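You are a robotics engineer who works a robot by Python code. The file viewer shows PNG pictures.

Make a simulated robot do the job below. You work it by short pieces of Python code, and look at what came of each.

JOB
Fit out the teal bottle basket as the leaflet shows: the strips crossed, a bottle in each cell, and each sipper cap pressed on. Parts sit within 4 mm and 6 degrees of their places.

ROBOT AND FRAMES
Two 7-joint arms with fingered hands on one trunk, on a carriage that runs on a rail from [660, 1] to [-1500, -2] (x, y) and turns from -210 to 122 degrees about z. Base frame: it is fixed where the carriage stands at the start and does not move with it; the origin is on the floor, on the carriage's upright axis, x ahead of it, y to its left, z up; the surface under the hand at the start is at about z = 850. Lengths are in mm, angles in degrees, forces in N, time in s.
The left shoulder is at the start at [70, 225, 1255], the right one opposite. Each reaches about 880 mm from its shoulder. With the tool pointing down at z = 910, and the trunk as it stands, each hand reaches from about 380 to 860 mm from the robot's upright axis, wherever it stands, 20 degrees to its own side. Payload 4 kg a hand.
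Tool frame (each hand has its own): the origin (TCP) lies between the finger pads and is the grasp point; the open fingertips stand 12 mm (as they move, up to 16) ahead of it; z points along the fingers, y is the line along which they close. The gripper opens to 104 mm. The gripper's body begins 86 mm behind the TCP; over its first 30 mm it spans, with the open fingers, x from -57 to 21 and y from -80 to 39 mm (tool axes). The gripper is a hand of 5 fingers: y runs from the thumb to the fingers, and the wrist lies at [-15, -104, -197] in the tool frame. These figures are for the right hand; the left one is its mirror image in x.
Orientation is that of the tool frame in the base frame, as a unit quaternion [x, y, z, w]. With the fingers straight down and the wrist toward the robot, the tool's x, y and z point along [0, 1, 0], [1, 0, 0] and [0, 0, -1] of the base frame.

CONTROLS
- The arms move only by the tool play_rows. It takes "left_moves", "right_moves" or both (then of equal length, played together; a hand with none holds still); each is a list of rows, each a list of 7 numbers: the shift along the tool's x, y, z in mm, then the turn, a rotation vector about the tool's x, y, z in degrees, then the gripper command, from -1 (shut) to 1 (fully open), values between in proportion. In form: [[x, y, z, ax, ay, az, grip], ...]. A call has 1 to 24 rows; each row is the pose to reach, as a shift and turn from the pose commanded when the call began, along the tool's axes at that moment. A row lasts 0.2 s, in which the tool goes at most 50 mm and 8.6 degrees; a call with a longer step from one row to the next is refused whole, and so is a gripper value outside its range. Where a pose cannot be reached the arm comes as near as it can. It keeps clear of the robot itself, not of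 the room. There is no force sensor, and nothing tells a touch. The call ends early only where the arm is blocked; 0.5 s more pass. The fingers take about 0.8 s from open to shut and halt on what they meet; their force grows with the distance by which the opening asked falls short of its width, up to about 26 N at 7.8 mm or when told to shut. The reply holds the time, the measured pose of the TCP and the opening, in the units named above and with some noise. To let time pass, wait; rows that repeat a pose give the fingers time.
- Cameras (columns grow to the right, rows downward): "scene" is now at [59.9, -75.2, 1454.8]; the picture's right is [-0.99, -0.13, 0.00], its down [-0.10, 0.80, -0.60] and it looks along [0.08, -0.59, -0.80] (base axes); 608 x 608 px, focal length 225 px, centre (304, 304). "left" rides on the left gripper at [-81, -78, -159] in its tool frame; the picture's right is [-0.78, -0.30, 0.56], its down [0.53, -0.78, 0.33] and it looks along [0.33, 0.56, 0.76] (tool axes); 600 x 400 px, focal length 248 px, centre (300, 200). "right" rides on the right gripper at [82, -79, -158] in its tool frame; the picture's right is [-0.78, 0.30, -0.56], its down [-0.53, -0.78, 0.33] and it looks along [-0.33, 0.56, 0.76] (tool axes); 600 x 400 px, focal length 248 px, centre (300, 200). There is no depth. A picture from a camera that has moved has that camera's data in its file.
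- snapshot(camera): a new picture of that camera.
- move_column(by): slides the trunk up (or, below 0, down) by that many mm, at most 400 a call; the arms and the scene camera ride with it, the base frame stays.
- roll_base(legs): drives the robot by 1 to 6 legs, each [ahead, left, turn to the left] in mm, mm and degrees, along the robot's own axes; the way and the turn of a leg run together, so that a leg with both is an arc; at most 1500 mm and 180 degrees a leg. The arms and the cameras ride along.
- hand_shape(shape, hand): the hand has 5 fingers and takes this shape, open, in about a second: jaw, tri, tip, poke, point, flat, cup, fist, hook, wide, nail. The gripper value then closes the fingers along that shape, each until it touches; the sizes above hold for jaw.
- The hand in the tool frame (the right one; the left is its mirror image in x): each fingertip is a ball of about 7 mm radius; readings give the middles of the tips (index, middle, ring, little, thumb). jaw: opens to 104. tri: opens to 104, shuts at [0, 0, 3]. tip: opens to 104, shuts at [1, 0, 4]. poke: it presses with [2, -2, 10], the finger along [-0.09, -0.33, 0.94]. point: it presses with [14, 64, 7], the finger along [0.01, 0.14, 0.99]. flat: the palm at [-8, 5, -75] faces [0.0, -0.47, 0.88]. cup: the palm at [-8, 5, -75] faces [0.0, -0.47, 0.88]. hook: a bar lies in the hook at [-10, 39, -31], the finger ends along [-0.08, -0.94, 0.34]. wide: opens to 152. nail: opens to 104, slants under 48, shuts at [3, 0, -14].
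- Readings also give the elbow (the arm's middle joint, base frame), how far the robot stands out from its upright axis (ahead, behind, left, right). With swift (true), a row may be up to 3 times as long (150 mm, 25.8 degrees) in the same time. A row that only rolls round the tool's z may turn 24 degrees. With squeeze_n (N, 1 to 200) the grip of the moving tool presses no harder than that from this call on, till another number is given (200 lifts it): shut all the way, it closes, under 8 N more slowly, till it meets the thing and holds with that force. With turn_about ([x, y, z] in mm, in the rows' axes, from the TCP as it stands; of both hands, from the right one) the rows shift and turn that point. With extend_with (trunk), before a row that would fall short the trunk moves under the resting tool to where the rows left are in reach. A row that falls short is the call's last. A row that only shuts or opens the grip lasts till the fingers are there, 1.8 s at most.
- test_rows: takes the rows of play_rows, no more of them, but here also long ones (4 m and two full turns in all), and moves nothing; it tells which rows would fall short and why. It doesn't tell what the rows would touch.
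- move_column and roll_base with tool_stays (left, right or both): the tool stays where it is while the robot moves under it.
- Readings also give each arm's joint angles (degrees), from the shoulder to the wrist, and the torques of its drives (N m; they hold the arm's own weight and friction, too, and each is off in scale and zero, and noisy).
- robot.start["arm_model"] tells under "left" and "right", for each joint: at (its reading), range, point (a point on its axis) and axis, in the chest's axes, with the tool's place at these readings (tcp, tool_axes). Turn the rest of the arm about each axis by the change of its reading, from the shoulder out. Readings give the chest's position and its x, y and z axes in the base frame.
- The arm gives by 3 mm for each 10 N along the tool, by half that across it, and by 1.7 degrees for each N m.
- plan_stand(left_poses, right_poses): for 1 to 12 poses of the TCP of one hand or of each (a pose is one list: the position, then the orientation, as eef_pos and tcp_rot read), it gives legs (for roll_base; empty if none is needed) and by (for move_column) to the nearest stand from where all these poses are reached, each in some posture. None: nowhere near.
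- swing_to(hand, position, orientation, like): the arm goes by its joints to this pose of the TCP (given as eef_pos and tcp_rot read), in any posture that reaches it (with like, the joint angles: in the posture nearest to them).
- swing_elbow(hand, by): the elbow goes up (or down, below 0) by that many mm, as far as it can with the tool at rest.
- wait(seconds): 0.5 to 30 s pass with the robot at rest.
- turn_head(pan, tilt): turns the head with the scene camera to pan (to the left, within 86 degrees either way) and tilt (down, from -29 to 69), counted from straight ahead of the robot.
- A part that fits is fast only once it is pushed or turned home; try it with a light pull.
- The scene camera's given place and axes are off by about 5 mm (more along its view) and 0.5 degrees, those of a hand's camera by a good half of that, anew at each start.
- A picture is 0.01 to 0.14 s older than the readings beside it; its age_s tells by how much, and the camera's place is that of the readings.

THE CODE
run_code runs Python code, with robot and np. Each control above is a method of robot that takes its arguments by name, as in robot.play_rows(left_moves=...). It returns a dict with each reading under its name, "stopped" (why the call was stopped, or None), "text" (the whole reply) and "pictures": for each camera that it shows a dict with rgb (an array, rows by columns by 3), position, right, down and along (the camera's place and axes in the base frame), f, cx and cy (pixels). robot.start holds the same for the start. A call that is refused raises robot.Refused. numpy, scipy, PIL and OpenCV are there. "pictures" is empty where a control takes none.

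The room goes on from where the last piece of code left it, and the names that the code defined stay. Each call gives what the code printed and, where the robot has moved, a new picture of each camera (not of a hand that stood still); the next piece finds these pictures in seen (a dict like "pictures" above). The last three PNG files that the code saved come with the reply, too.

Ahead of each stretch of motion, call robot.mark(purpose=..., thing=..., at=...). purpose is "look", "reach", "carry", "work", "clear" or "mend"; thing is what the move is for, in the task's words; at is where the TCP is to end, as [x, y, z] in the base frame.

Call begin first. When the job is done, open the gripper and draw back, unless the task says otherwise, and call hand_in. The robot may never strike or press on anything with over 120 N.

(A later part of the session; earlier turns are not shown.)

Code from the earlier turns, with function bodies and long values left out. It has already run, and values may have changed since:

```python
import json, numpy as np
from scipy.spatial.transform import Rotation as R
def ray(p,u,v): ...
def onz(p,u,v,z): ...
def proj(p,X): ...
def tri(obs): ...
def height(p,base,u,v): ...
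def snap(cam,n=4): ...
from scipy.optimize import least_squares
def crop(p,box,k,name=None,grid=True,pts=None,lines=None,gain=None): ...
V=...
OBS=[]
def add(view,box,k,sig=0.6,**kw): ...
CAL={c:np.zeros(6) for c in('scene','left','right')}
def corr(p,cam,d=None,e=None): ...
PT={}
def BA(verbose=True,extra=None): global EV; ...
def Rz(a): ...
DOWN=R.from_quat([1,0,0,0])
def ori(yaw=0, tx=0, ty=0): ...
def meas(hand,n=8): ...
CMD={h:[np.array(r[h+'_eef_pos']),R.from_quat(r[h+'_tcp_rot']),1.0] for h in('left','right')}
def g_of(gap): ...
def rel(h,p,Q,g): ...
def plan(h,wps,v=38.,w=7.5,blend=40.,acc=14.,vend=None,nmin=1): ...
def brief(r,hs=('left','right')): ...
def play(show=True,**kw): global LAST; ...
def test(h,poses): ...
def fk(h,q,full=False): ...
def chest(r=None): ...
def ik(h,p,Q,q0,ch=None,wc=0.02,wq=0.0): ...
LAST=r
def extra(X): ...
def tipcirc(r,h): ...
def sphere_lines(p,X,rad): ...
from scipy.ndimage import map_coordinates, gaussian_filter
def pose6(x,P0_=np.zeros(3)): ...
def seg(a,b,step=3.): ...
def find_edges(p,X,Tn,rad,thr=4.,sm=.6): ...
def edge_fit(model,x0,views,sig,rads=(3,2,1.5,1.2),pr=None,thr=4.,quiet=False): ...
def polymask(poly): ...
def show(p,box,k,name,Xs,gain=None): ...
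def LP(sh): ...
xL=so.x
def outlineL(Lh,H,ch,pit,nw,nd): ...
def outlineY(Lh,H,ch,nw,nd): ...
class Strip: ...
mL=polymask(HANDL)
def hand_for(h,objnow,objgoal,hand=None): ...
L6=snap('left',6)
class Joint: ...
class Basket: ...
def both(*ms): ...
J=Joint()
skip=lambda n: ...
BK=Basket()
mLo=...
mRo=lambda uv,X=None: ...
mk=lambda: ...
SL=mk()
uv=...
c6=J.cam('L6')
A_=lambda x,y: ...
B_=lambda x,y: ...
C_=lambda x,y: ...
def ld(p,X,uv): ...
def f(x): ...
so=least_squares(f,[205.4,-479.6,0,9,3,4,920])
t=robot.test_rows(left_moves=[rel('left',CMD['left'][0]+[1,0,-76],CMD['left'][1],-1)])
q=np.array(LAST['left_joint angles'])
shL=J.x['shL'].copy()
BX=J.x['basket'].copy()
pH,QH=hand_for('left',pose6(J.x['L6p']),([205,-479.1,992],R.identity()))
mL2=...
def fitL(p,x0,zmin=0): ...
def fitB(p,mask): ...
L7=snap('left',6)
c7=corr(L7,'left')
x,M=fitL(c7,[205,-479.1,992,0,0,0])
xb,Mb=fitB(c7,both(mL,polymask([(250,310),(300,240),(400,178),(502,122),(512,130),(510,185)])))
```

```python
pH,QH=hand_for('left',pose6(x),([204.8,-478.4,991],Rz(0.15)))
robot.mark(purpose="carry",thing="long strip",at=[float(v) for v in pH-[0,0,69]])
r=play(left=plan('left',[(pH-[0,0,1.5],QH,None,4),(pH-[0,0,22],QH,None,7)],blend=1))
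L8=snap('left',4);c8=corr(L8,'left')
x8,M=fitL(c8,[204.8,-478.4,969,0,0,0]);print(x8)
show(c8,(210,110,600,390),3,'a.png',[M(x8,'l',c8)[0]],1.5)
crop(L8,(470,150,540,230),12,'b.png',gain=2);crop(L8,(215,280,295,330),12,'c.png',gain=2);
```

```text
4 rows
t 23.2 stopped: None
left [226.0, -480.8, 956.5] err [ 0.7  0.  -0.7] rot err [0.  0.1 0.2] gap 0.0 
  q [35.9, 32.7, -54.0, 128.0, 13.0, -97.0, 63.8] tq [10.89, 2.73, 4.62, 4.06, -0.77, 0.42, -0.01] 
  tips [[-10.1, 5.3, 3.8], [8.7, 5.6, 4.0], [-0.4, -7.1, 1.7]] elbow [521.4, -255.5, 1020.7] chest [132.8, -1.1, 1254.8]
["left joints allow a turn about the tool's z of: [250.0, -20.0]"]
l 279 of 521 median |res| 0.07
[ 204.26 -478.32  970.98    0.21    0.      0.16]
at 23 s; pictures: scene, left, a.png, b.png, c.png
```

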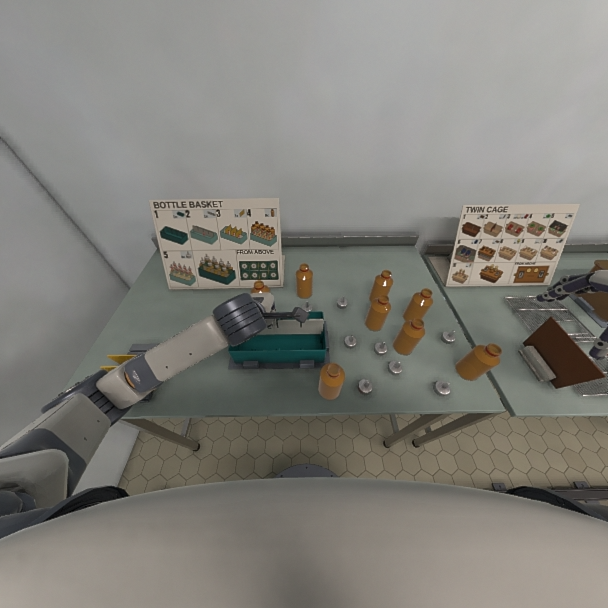

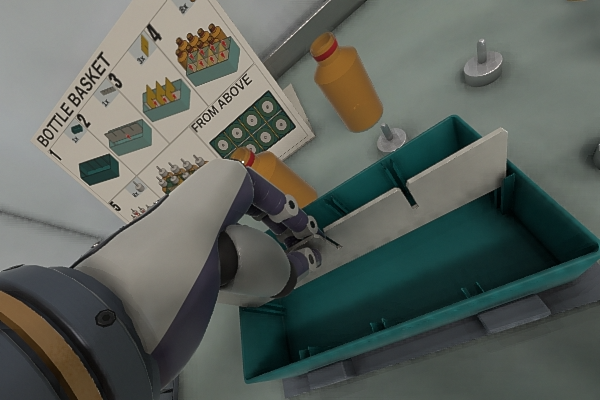

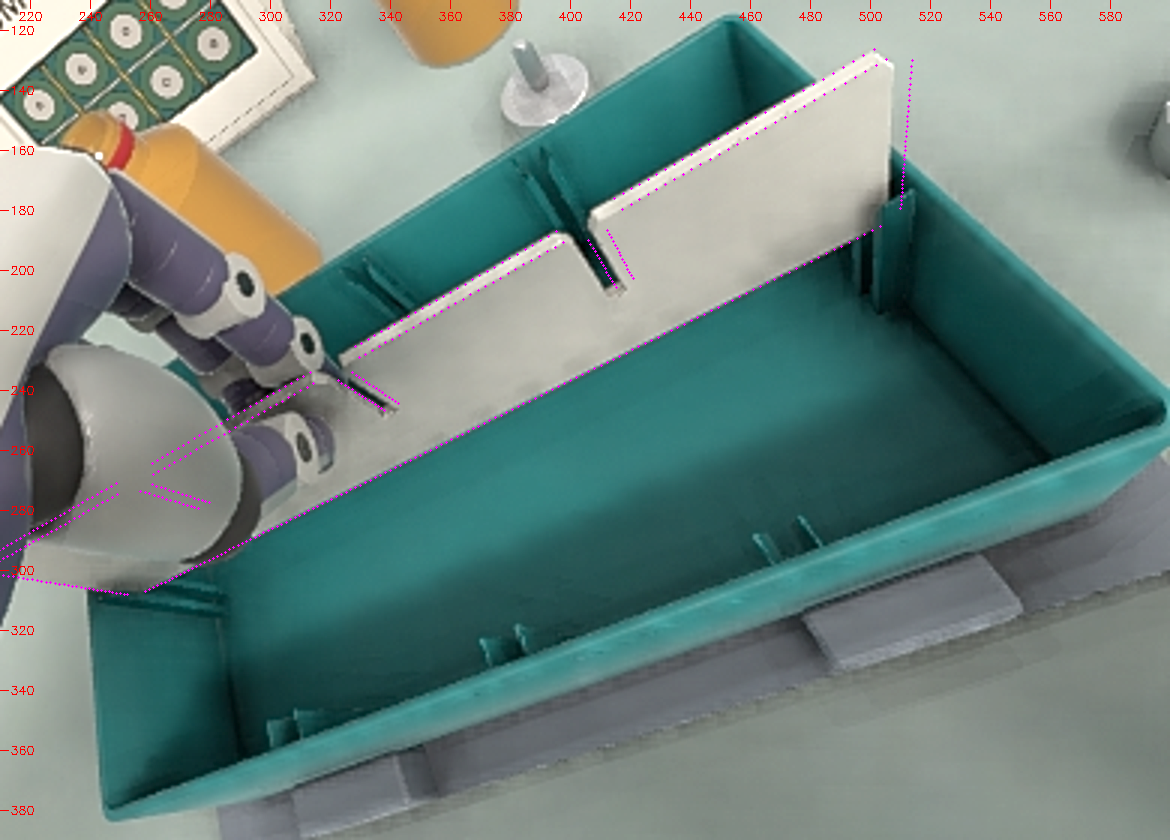

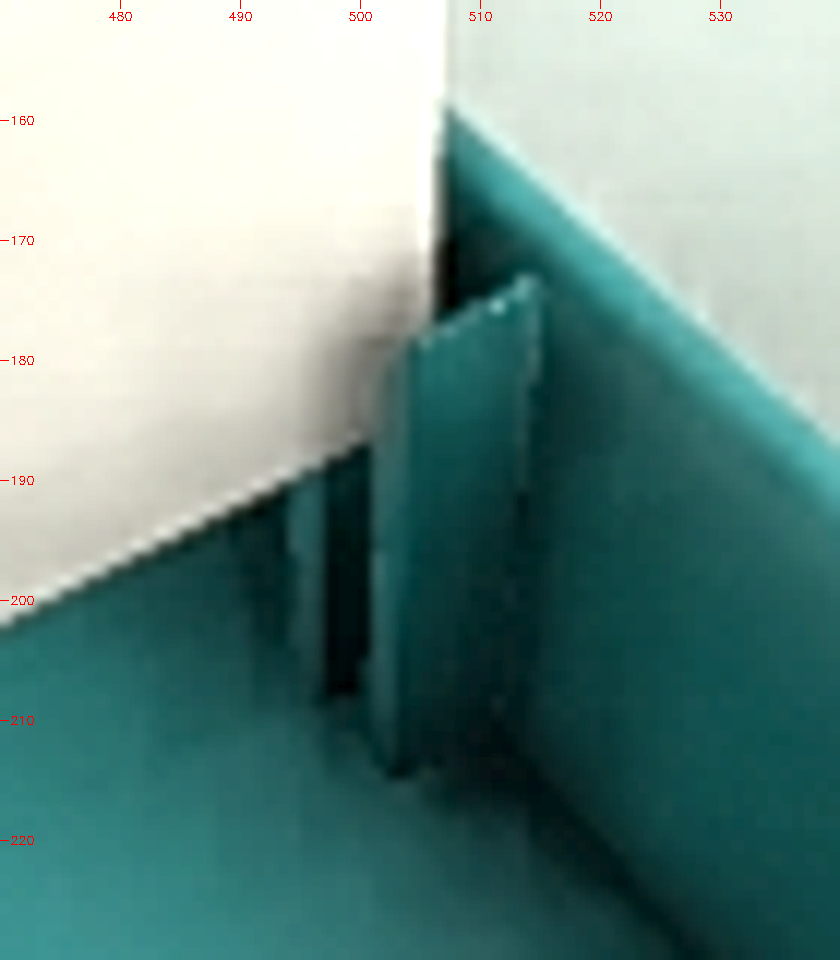

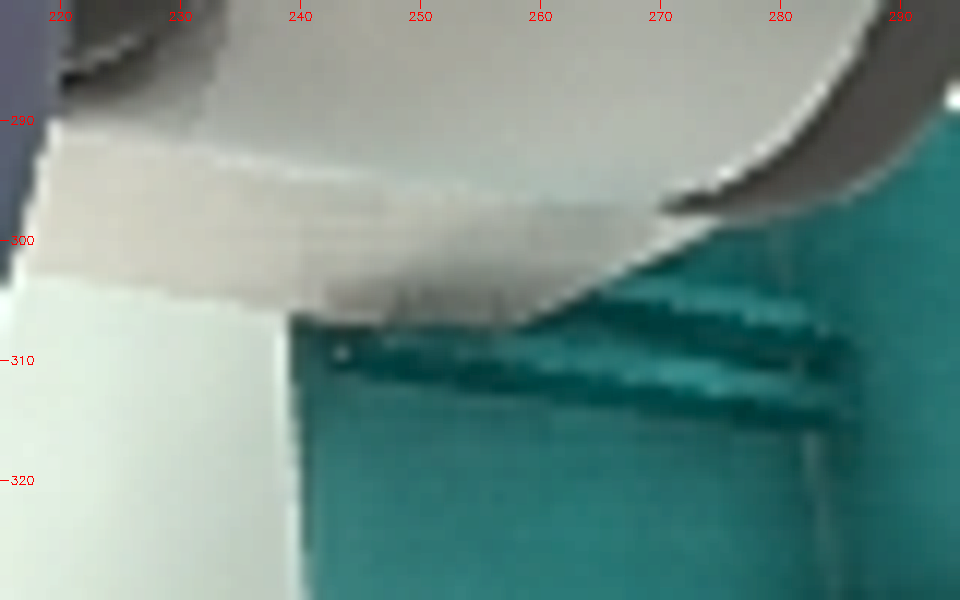

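```python
def inhand(h,x,r=None):
    r=r or LAST;p=np.array(r[h+'_eef_pos']);Q=R.from_quat(r[h+'_tcp_rot']);t,Qo=pose6(x);return Q.inv().apply(t-p),Q.inv()*Qo
pH=CMD['left'][0].copy();pH[0]-=.5;pH[2]=910.5
r=play(left=plan('left',[(pH+[0,0,8],None,None,14),(pH,None,None,5)]))
L9=snap('left',4);c9=corr(L9,'left')
x9,M=fitL(c9,[205.2,-478.4,922,0,0,.2]);print(x9)
show(c9,(210,60,600,390),3,'a.png',[M(x9,'l',c9)[0]],1.5)
crop(L9,(470,100,560,220),9,'b.png',gain=2);
```

```text
5 rows
t 24.5 stopped: None
left [225.8, -479.7, 910.8] err [1.  1.1 0.3] rot err [0.  0.1 0.2] gap 0.0 
  q [31.9, 33.9, -57.4, 124.3, 8.2, -90.1, 65.8] tq [9.96, 3.03, 4.53, 4.6, -0.73, 0.33, 0.06] 
  tips [[-9.8, 3.8, 4.1], [8.7, 5.6, 4.0], [0.5, -7.5, 3.4]] elbow [530.3, -236.8, 1012.4] chest [132.7, -1.2, 1254.4]
["left joints allow a turn about the tool's z of: [250.0, -50.0]"]
l 306 of 520 median |res| 0.09
[ 207.29 -478.8   922.21    0.15    1.35   -0.62]
at 25 s; pictures: scene, left, a.png, b.png
```

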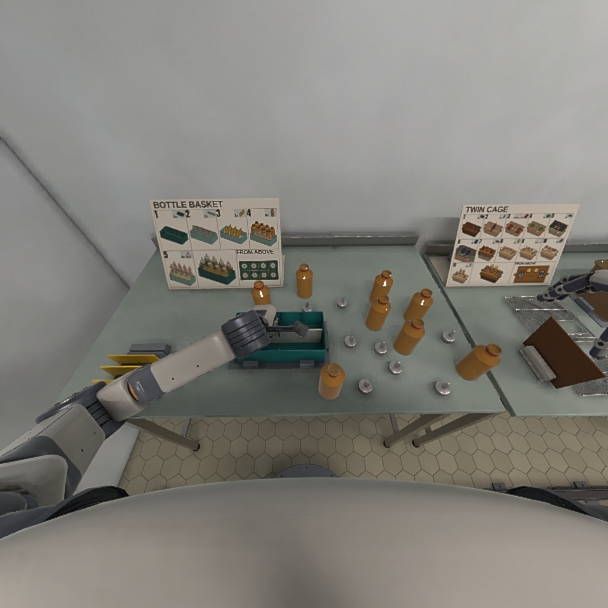

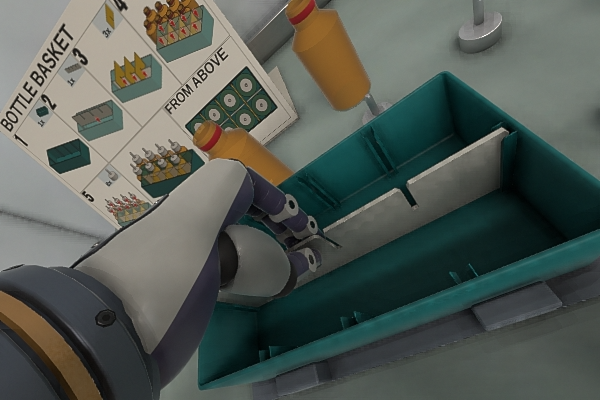

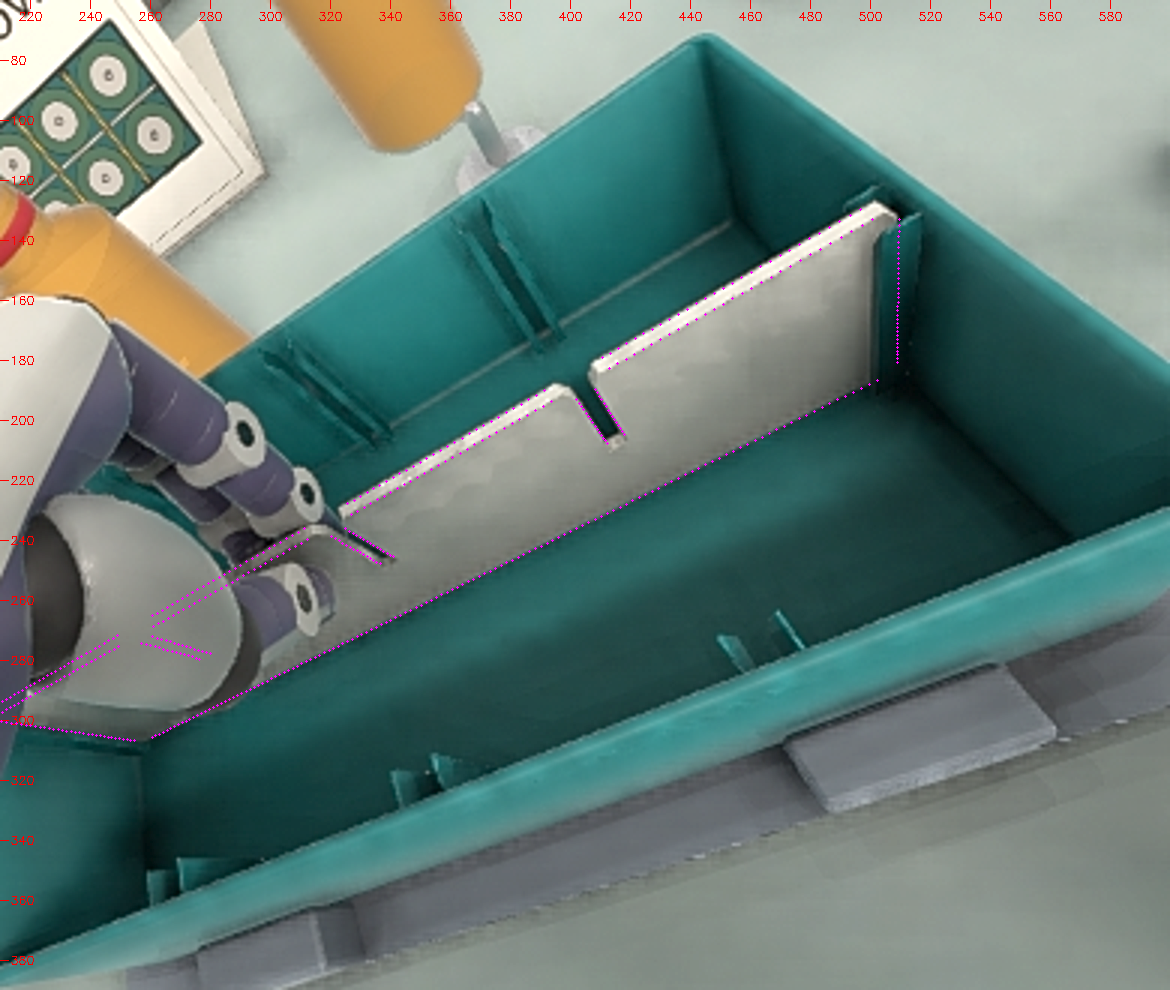

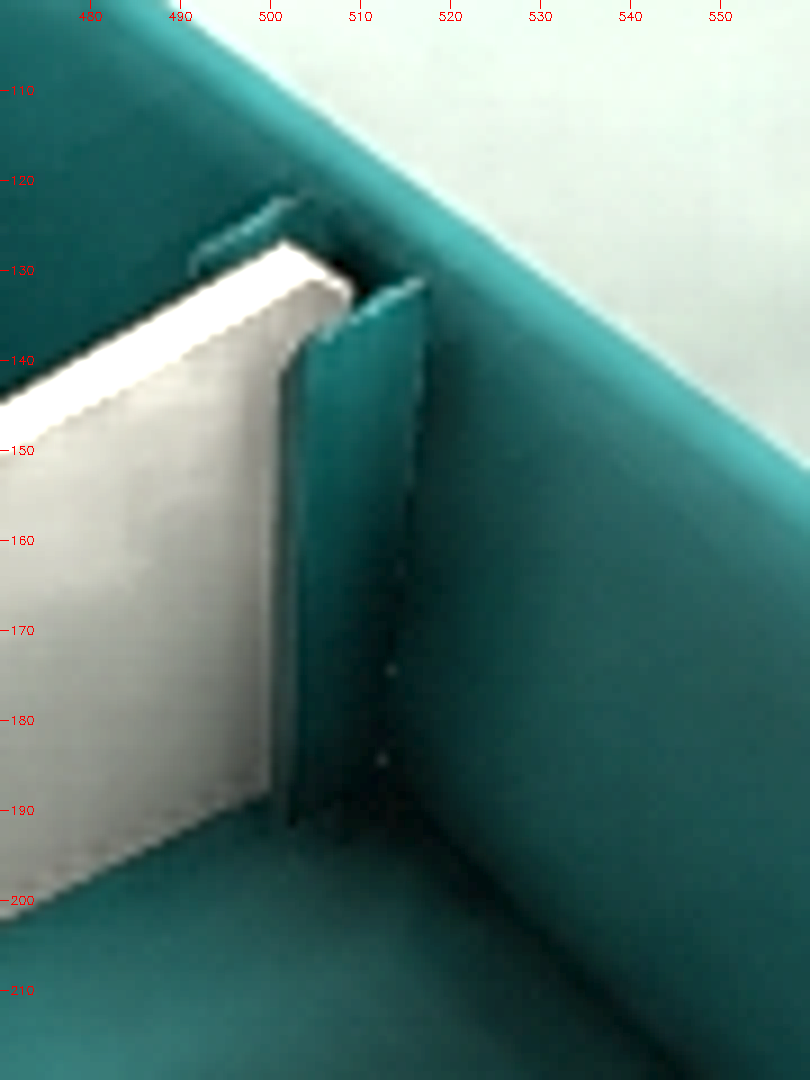

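```python
robot.mark(purpose="clear",thing="long strip",at=[float(v) for v in CMD['left'][0]])
r=play(left=[(CMD['left'][0],CMD['left'][1],g_of(16))])
L10=snap('left',6);c10=corr(L10,'left');V['L10']=('left',L10)
def fitL(p,x0,mask=None):
    M=Strip(lambda x:(outlineL(shL[0],shL[1],2,shL[2],shL[3],shL[4]),shL[5]))
    x=edge_fit(M,x0,{'l':(p,mask,1)},[5,5,5,5,5,5],rads=(3,2,1.5,1.2));return x,M
m10=lambda uv,X:(uv[:,0]>326)&(X[:,0]>90)
x10,M=fitL(c10,[206,-478.6,921,0,0,0],m10);print(x10)
show(c10,(210,60,600,390),3,'a.png',[M(x10,'l',c10)[0]],1.5)
crop(L10,(470,100,560,220),9,'b.png',gain=2);
```

```text
1 rows
t 25.8 stopped: None
left [225.8, -479.6, 910.9] err [1.  1.2 0.4] rot err [0.  0.2 0.1] gap 16.4 
  q [31.9, 33.9, -57.4, 124.3, 8.2, -90.0, 65.8] tq [10.31, 2.79, 4.55, 4.77, -0.69, 0.28, 0.0] 
  tips [[-9.5, 14.9, 4.3], [9.3, 15.0, 3.9], [0.0, -15.9, 3.0]] elbow [530.3, -236.8, 1012.4] chest [132.7, -1.1, 1254.3]
["left joints allow a turn about the tool's z of: [250.0, -50.0]"]
l 243 of 514 median |res| 0.07
[ 206.78 -478.42  922.82    0.16   -0.07   -0.01]
at 26 s; pictures: scene, left, a.png, b.png
```

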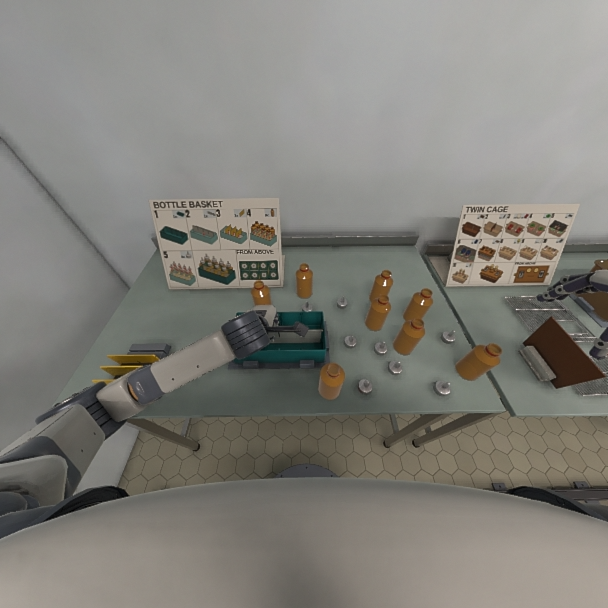

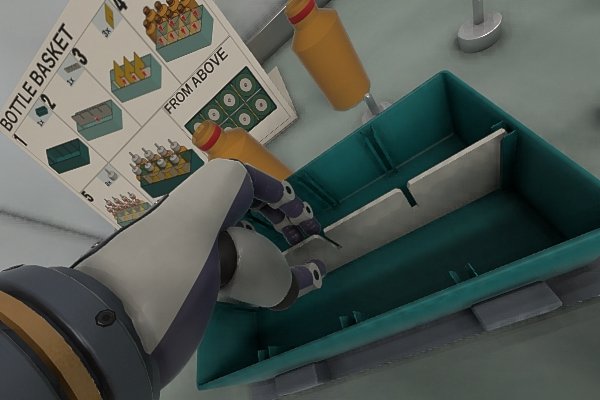

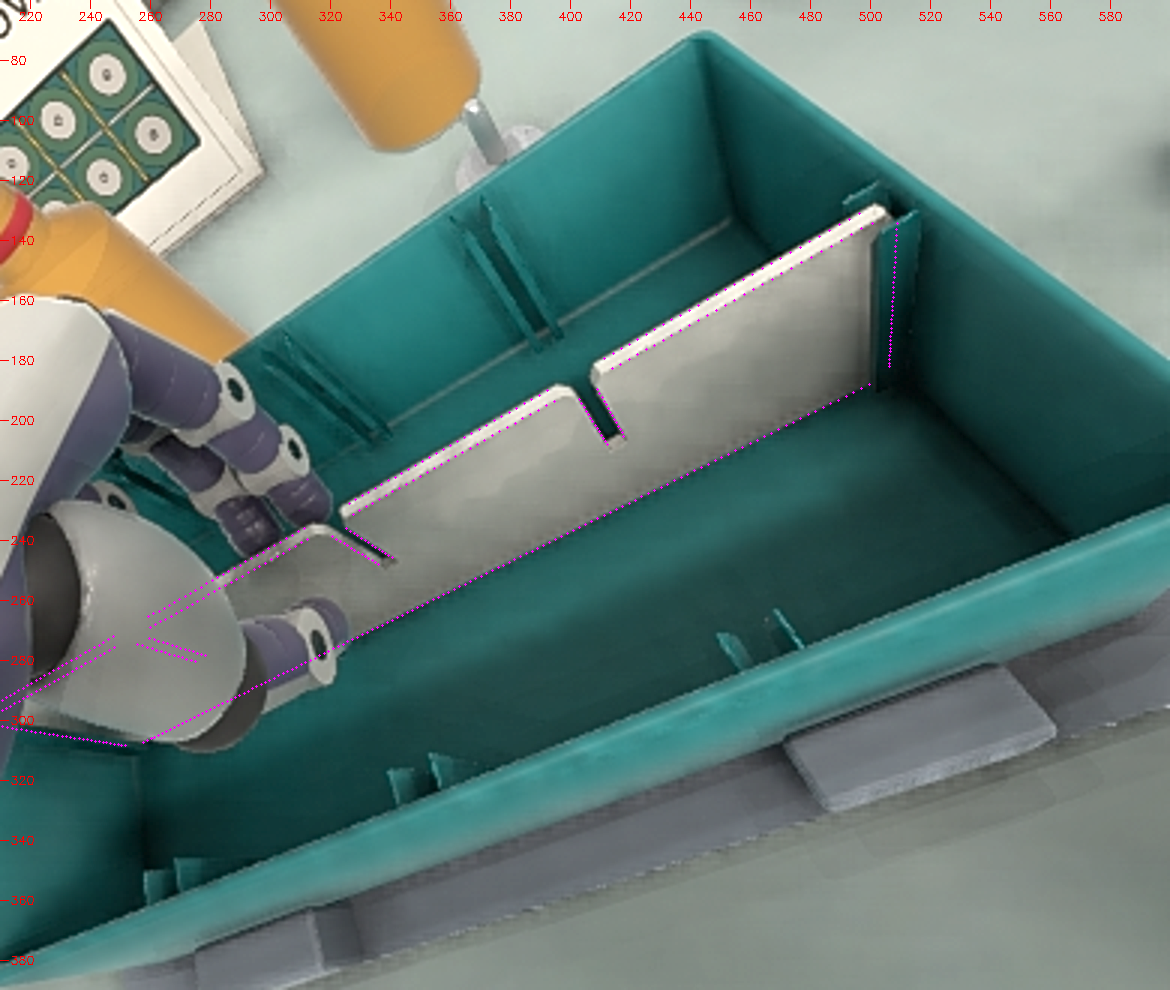

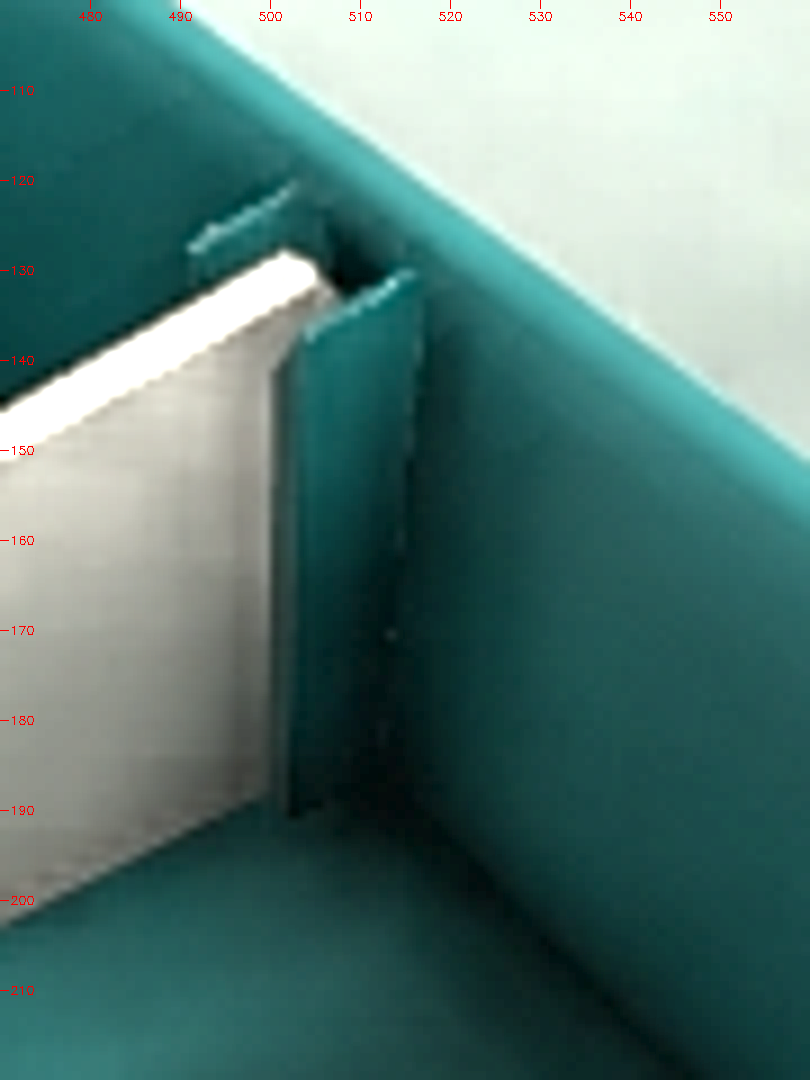

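```python
def retri(n): return tri([(J.cam(o[0]) if 'e'+o[0] in J.x else corr(V[o[0]][1],V[o[0]][0]),o[2],o[3]) for o in OBS if o[1]==n])[0]
for n in('Y1tp','Y1tm','Y2tp','Y2tm','Y3tp','Y3tm'): print(n,retri(n))
QY=R.from_rotvec(np.radians([-4.5,0,0.5]))*DOWN
gp=np.array([611,-342.5,912.])
robot.mark(purpose="reach",thing="first yellow strip",at=gp.tolist())
p0=CMD['left'][0]
ps=plan('left',[([p0[0],p0[1],980],None,None,25),([gp[0],gp[1],985],QY,None,42),(gp+[0,0,25],None,None,22),(gp,None,None,10)],blend=35)
r=play(left=ps)
L11=snap('left',6);c11=corr(L11,'left')
crop(c11,(230,130,470,330),5,'a.png',pts=[retri(n) for n in('Y1tp','Y1tm','Y2tp','Y2tm','Y3tp','Y3tm')]);
```

```text
Y1tp [ 645.71 -342.47  921.64]
Y1tm [ 524.57 -342.93  923.74]
Y2tp [ 646.1  -376.65  920.78]
Y2tm [ 524.77 -376.79  923.88]
Y3tp [ 644.41 -410.53  923.71]
Y3tm [ 524.52 -412.01  920.25]
19 rows
t 30.1 stopped: None
left [613.0, -341.6, 911.2] err [ 2.   0.9 -0.8] rot err [-0.5  0.   0.1] gap 16.2 
  q [39.8, 111.3, -87.8, 124.1, 0.4, -13.7, 91.6] tq [2.61, 10.99, 4.98, 0.55, -0.2, -0.22, 0.05] 
  tips [[-9.5, 14.9, 4.3], [9.6, 13.7, 3.6], [0.0, -15.9, 3.0]] elbow [681.2, -9.1, 1334.9] chest [130.4, 0.7, 1254.6]
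["left joints allow a turn about the tool's z of: [310.0, -130.0]"]
at 30 s; pictures: scene, left, a.png
```

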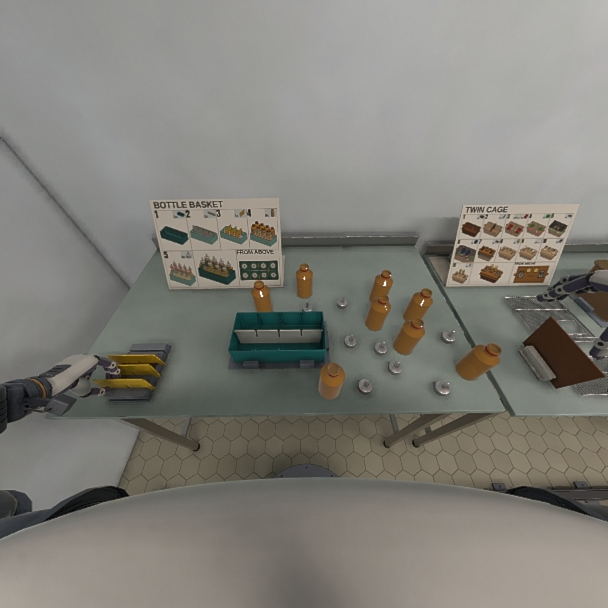

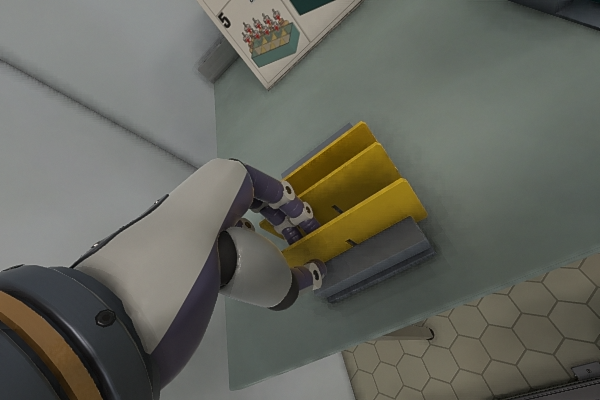

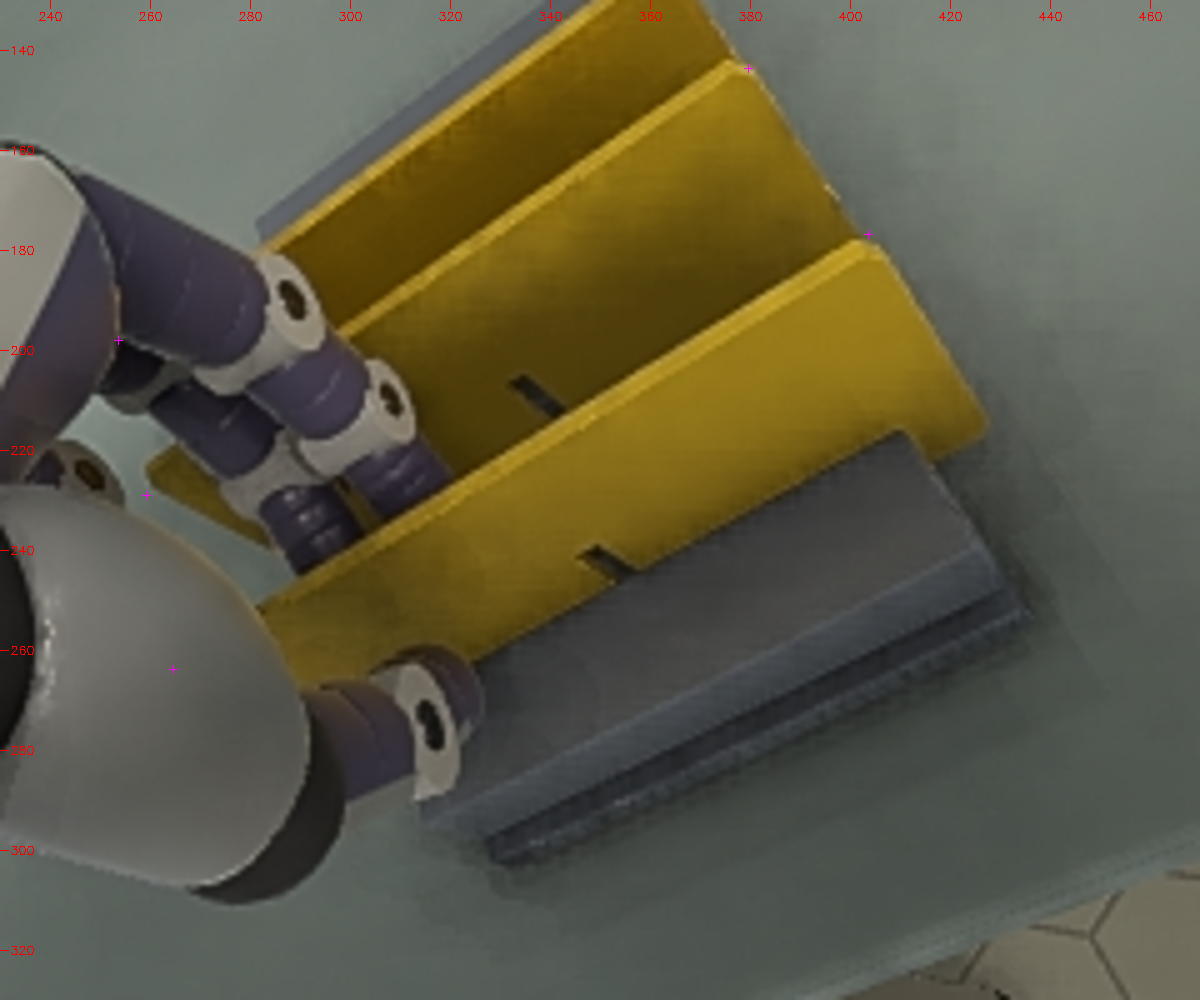

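```python
r=play(left=[(CMD['left'][0],CMD['left'][1],-1)],show=False)
pH,QH=hand_for('left',(np.array([585.2,-342.5,923]),R.identity()),([142,-478.5,1000],Rz(-90)))
p0=CMD['left'][0]
ps=plan('left',[(p0+[0,0,32],None,None,14),(p0+[0,0,105],None,None,30),(pH+[25,5,22],QH,None,42),(pH,QH,None,15)],blend=25,w=8)
print(len(ps),pH);t=test('left',ps[:24])
```

```text
20 [ 142.  -504.3  989. ]
every row is in reach
left fingertips at the last pose, as now bent (base frame): [[138.0, -497.0, 984.0], [138.0, -512.0, 986.0], [154.0, -529.0, 1045.0], [155.0, -540.0, 1052.0], [150.0, -505.0, 985.0]]
at 31 s; pictures: scene, left
```

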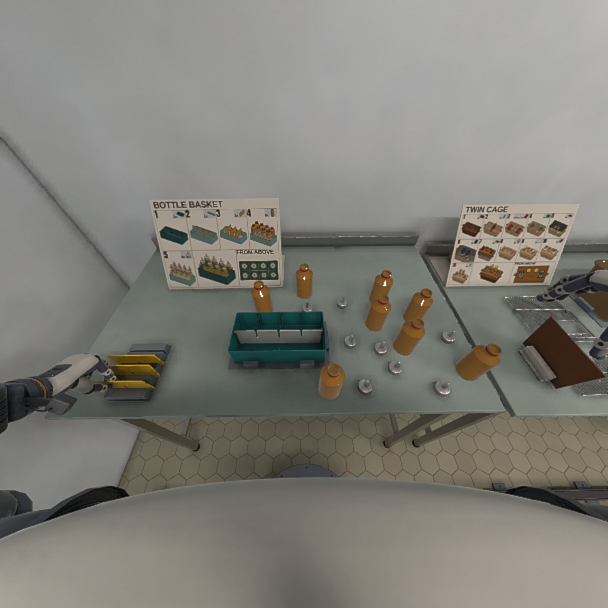

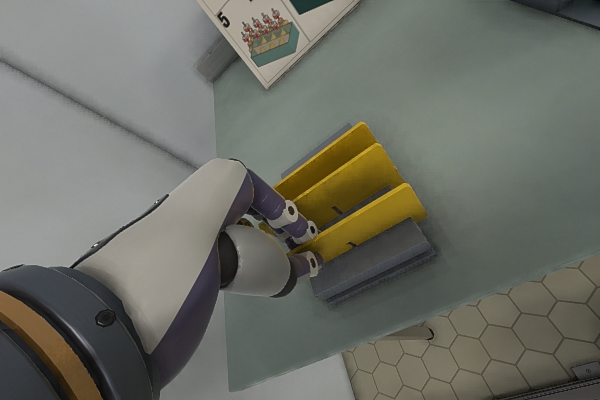

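```python
robot.mark(purpose="carry",thing="first yellow strip",at=pH.tolist())
r=play(left=ps)
L12=snap('left',6);S12=snap('scene',6);c12=corr(L12,'left')
crop(c12,(240,130,480,330),5,'a.png',gain=1.4);crop(S12,(215,270,345,375),9,'b.png');
```

```text
20 rows
t 36.6 stopped: None
left [142.3, -504.5, 988.0] err [ 0.3 -0.2 -1. ] rot err [-0.2  0.   0.1] gap 0.0 
  q [52.6, 28.3, -52.0, 98.6, 81.8, -75.0, -34.2] tq [15.03, 1.19, 6.25, 3.66, 0.47, 0.63, 0.02] 
  tips [[-12.4, 3.0, 4.4], [8.6, 4.7, 3.7], [1.1, -7.1, 3.1]] elbow [500.3, -327.0, 1078.6] chest [130.1, -0.6, 1254.2]
["left joints allow a turn about the tool's z of: [150.0, -110.0]"]
at 37 s; pictures: scene, left, a.png, b.png
```

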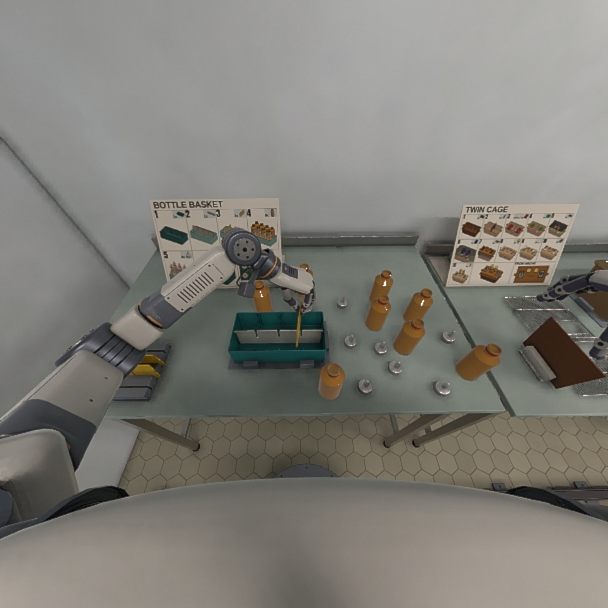

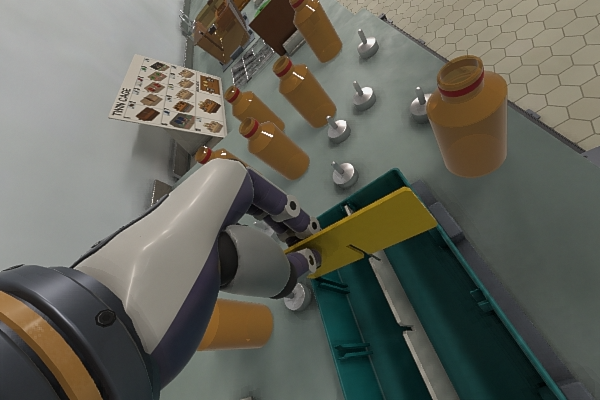

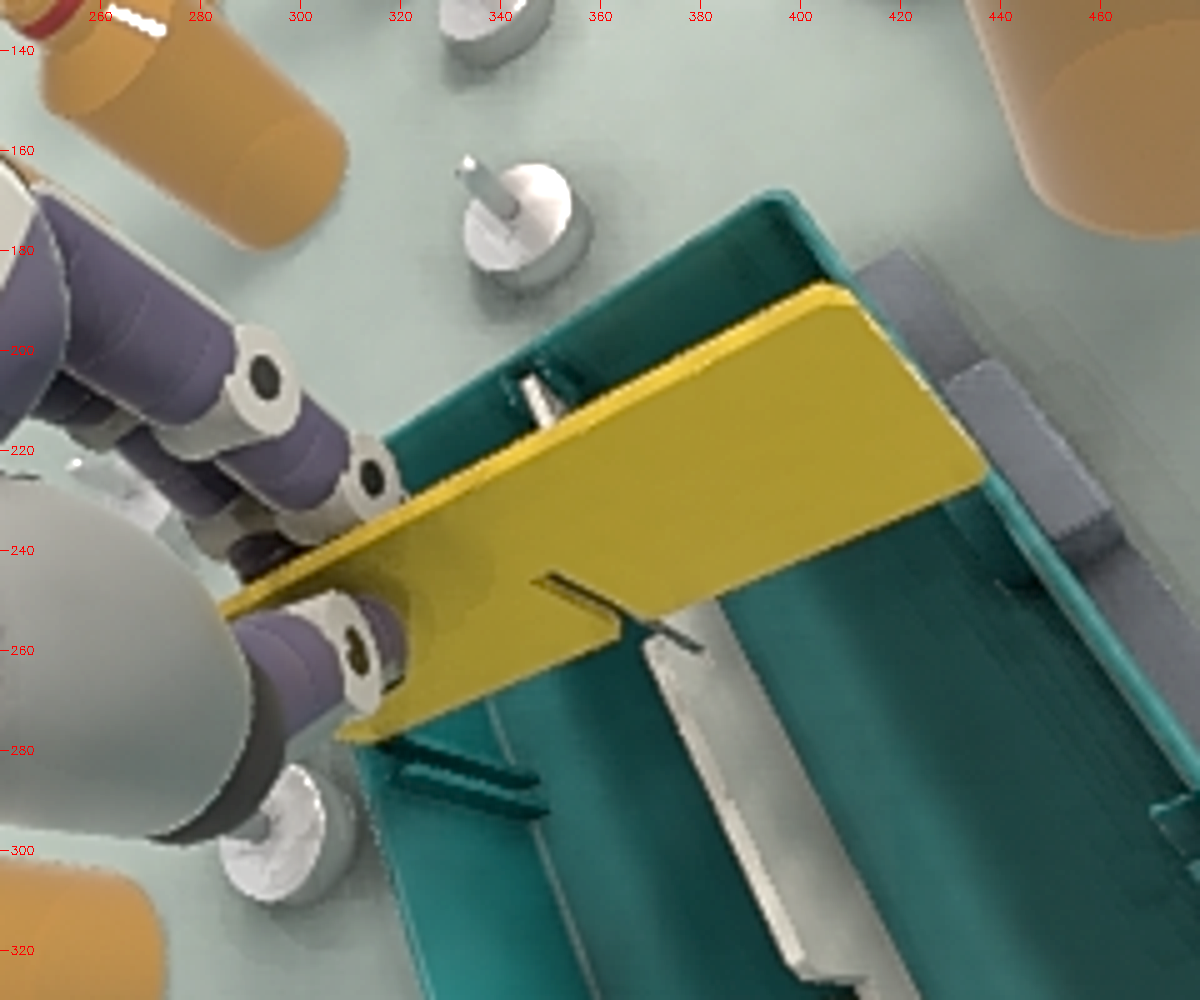

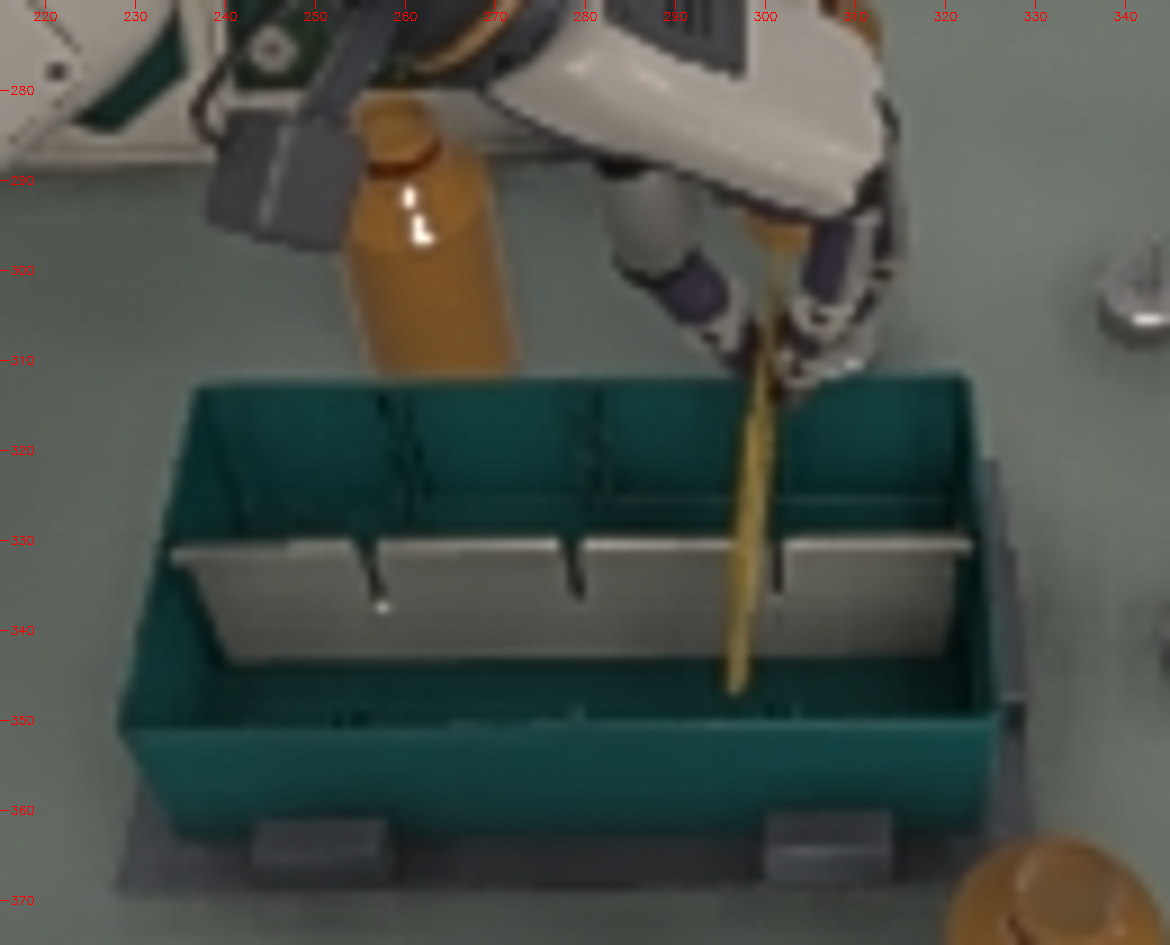

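```python
V['L12']=('left',L12);V['S12']=('scene',S12)
uv=np.array([(833,303),(853,300),(989,466),(983,481),(552,572),(531,582),(648,619),(617,638),(358,744)])/5+(240,130)
def Yq(Lh=60.5,H=64.8,nd=33): return np.array([[-Lh+2,0],[-Lh,-2],[-Lh,-H+2],[-Lh+2,-H],[-2,-H+nd],[2,-H+nd],[-4,-H],[4,-H],[Lh-2,-H]])
def poseY(x): return np.array(x[:3]),R.from_rotvec(np.radians(x[3:6]))*Rz(-90)
def f(x):
    t,Q=poseY(x);q=Yq(nd=x[6]);X=t+Q.apply(np.c_[q[:,0],np.full(len(q),1.5),q[:,1]]);return (proj(c12,X)-uv).ravel()
so=least_squares(f,[142,-478,1000,0,0,0,33]);print(so.x,so.fun.round(1))
class YStrip(Strip):
    def __call__(s,x,nme,p):
        t,Q=poseY(x);return Strip.__call__(s,np.r_[t,np.degrees(Q.as_rotvec()),x[6:]],nme,p)
SY=YStrip(lambda x:(outlineY(x[6],x[7],2,x[8],x[9]),x[10]),step=2)
J.var('shY',[60.6,64.8,2.05,so.x[6],3.1],np.array([.3,.3,.2,1,.1]))
J.var('Y12',so.x[:6],10.);J.edge('L12',SY,['Y12','shY'],mL)
J.edge('S12',SY,['Y12','shY'],lambda uv,X:uv[:,1]>318,sig=.7)
J.var('Lin',x10,np.array([5,5,5,3,.1,1]));SLi=mk()
J.edge('L10',SLi,['Lin','shL'],m10)
J.edge('L12',SLi,['Lin','shL'],lambda uv,X:(uv[:,1]>260)&(X[:,0]>140))
J.edge('S12',SLi,['Lin','shL'],lambda uv,X:(abs(uv[:,0]-298.5)>3)&(abs(X[:,0]-206)<115),sig=.35)
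J.edge('L12',BK,['basket'],both(mL,polymask([(300,255),(318,226),(405,182),(440,222),(360,262),(308,282)])))
J.edge('L10',BK,['basket'],both(mL,lambda uv,X:uv[:,0]>295))
J.edge('S12',BK,['basket'],lambda uv,X:(abs(uv[:,0]-300)>10),sig=.35)
add('L12',(240,130),5,cC=(467,163));J.point(*OBS[-1])
J.solve()
for n in('cscene','cleft','cright','basket','shL','shY','Lin','Y12','eL12','eL10'): print(n,J.x[n],J.sd[n])
J.show('L12',(280,150,570,400),4,'a.png',1.5);J.show('S12',(215,300,340,375),9,'b.png',1.5)
```

```text
[ 147.75 -478.09 1005.64    2.79   -1.2    -5.87   31.38] [-0.1 -0.4  0.4 -0.1  0.2  0.7 -0.6 -0.3 -0.1  0.5 -0.4  0.5  1.1 -0.1
 -1.1 -0.4  0.6 -0.3]
S1/basket:52,0.20 S2/basket:52,0.20 L1/basket:45,0.18 R0/basket:39,0.17 L2/basket:7,0.18 L5/basket:4,0.16 S0/basket:18,0.12 S6/basket:24,0.21 L6/basket:108,0.10 L2/Lrack:205,0.06 L3/Lrack:222,0.08 L0/Lrack:33,0.07 S1/Lrack:47,0.23 L5/L5p:293,0.07 S5/L5p:56,0.25 L6/L6p:318,0.07 S6/L6p:48,0.28 L12/Y12:280,0.07 S12/Y12:40,0.28 L10/Lin:243,0.08 L12/Lin:151,0.07 S12/Lin:64,0.18 L12/basket:95,0.19 L10/basket:112,0.09 S12/basket:42,0.26
cscene [-8.48  3.97  4.17  0.05 -0.17 -0.1 ] [1.22 1.4  1.23 0.11 0.11 0.06]
cleft [-0.28 -0.84 -0.44  0.09 -0.53  0.28] [0.83 0.61 1.02 0.06 0.07 0.05]
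cright [ 1.34 -0.44  1.01  0.02  0.18 -0.11] [1.19 1.05 1.37 0.14 0.16 0.11]
basket [ 206.09 -479.63  925.32    0.1   127.59   63.59    0.09] [0.39 0.36 1.33 0.07 0.15 0.09 0.04]
shL [124.32  64.84  63.67   2.03  30.97   3.11] [0.22 0.31 0.12 0.03 2.   0.03]
shY [60.93 64.87  2.14 31.37  2.96] [0.22 0.29 0.08 1.   0.06]
Lin [ 207.17 -478.95  922.49    0.11   -0.12   -0.11] [0.38 0.38 1.35 0.12 0.09 0.09]
Y12 [ 145.86 -478.51 1002.56    3.03   -2.16   -5.76] [0.53 0.42 1.44 0.14 0.19 0.12]
eL12 [-0.17 -0.3  -0.11  0.06  0.01 -0.  ] [0.39 0.41 0.38 0.05 0.04 0.04]
eL10 [-0.05 -0.22  0.    0.03 -0.04  0.03] [0.33 0.3  0.28 0.04 0.05 0.04]
at 37 s; pictures: a.png, b.png
```

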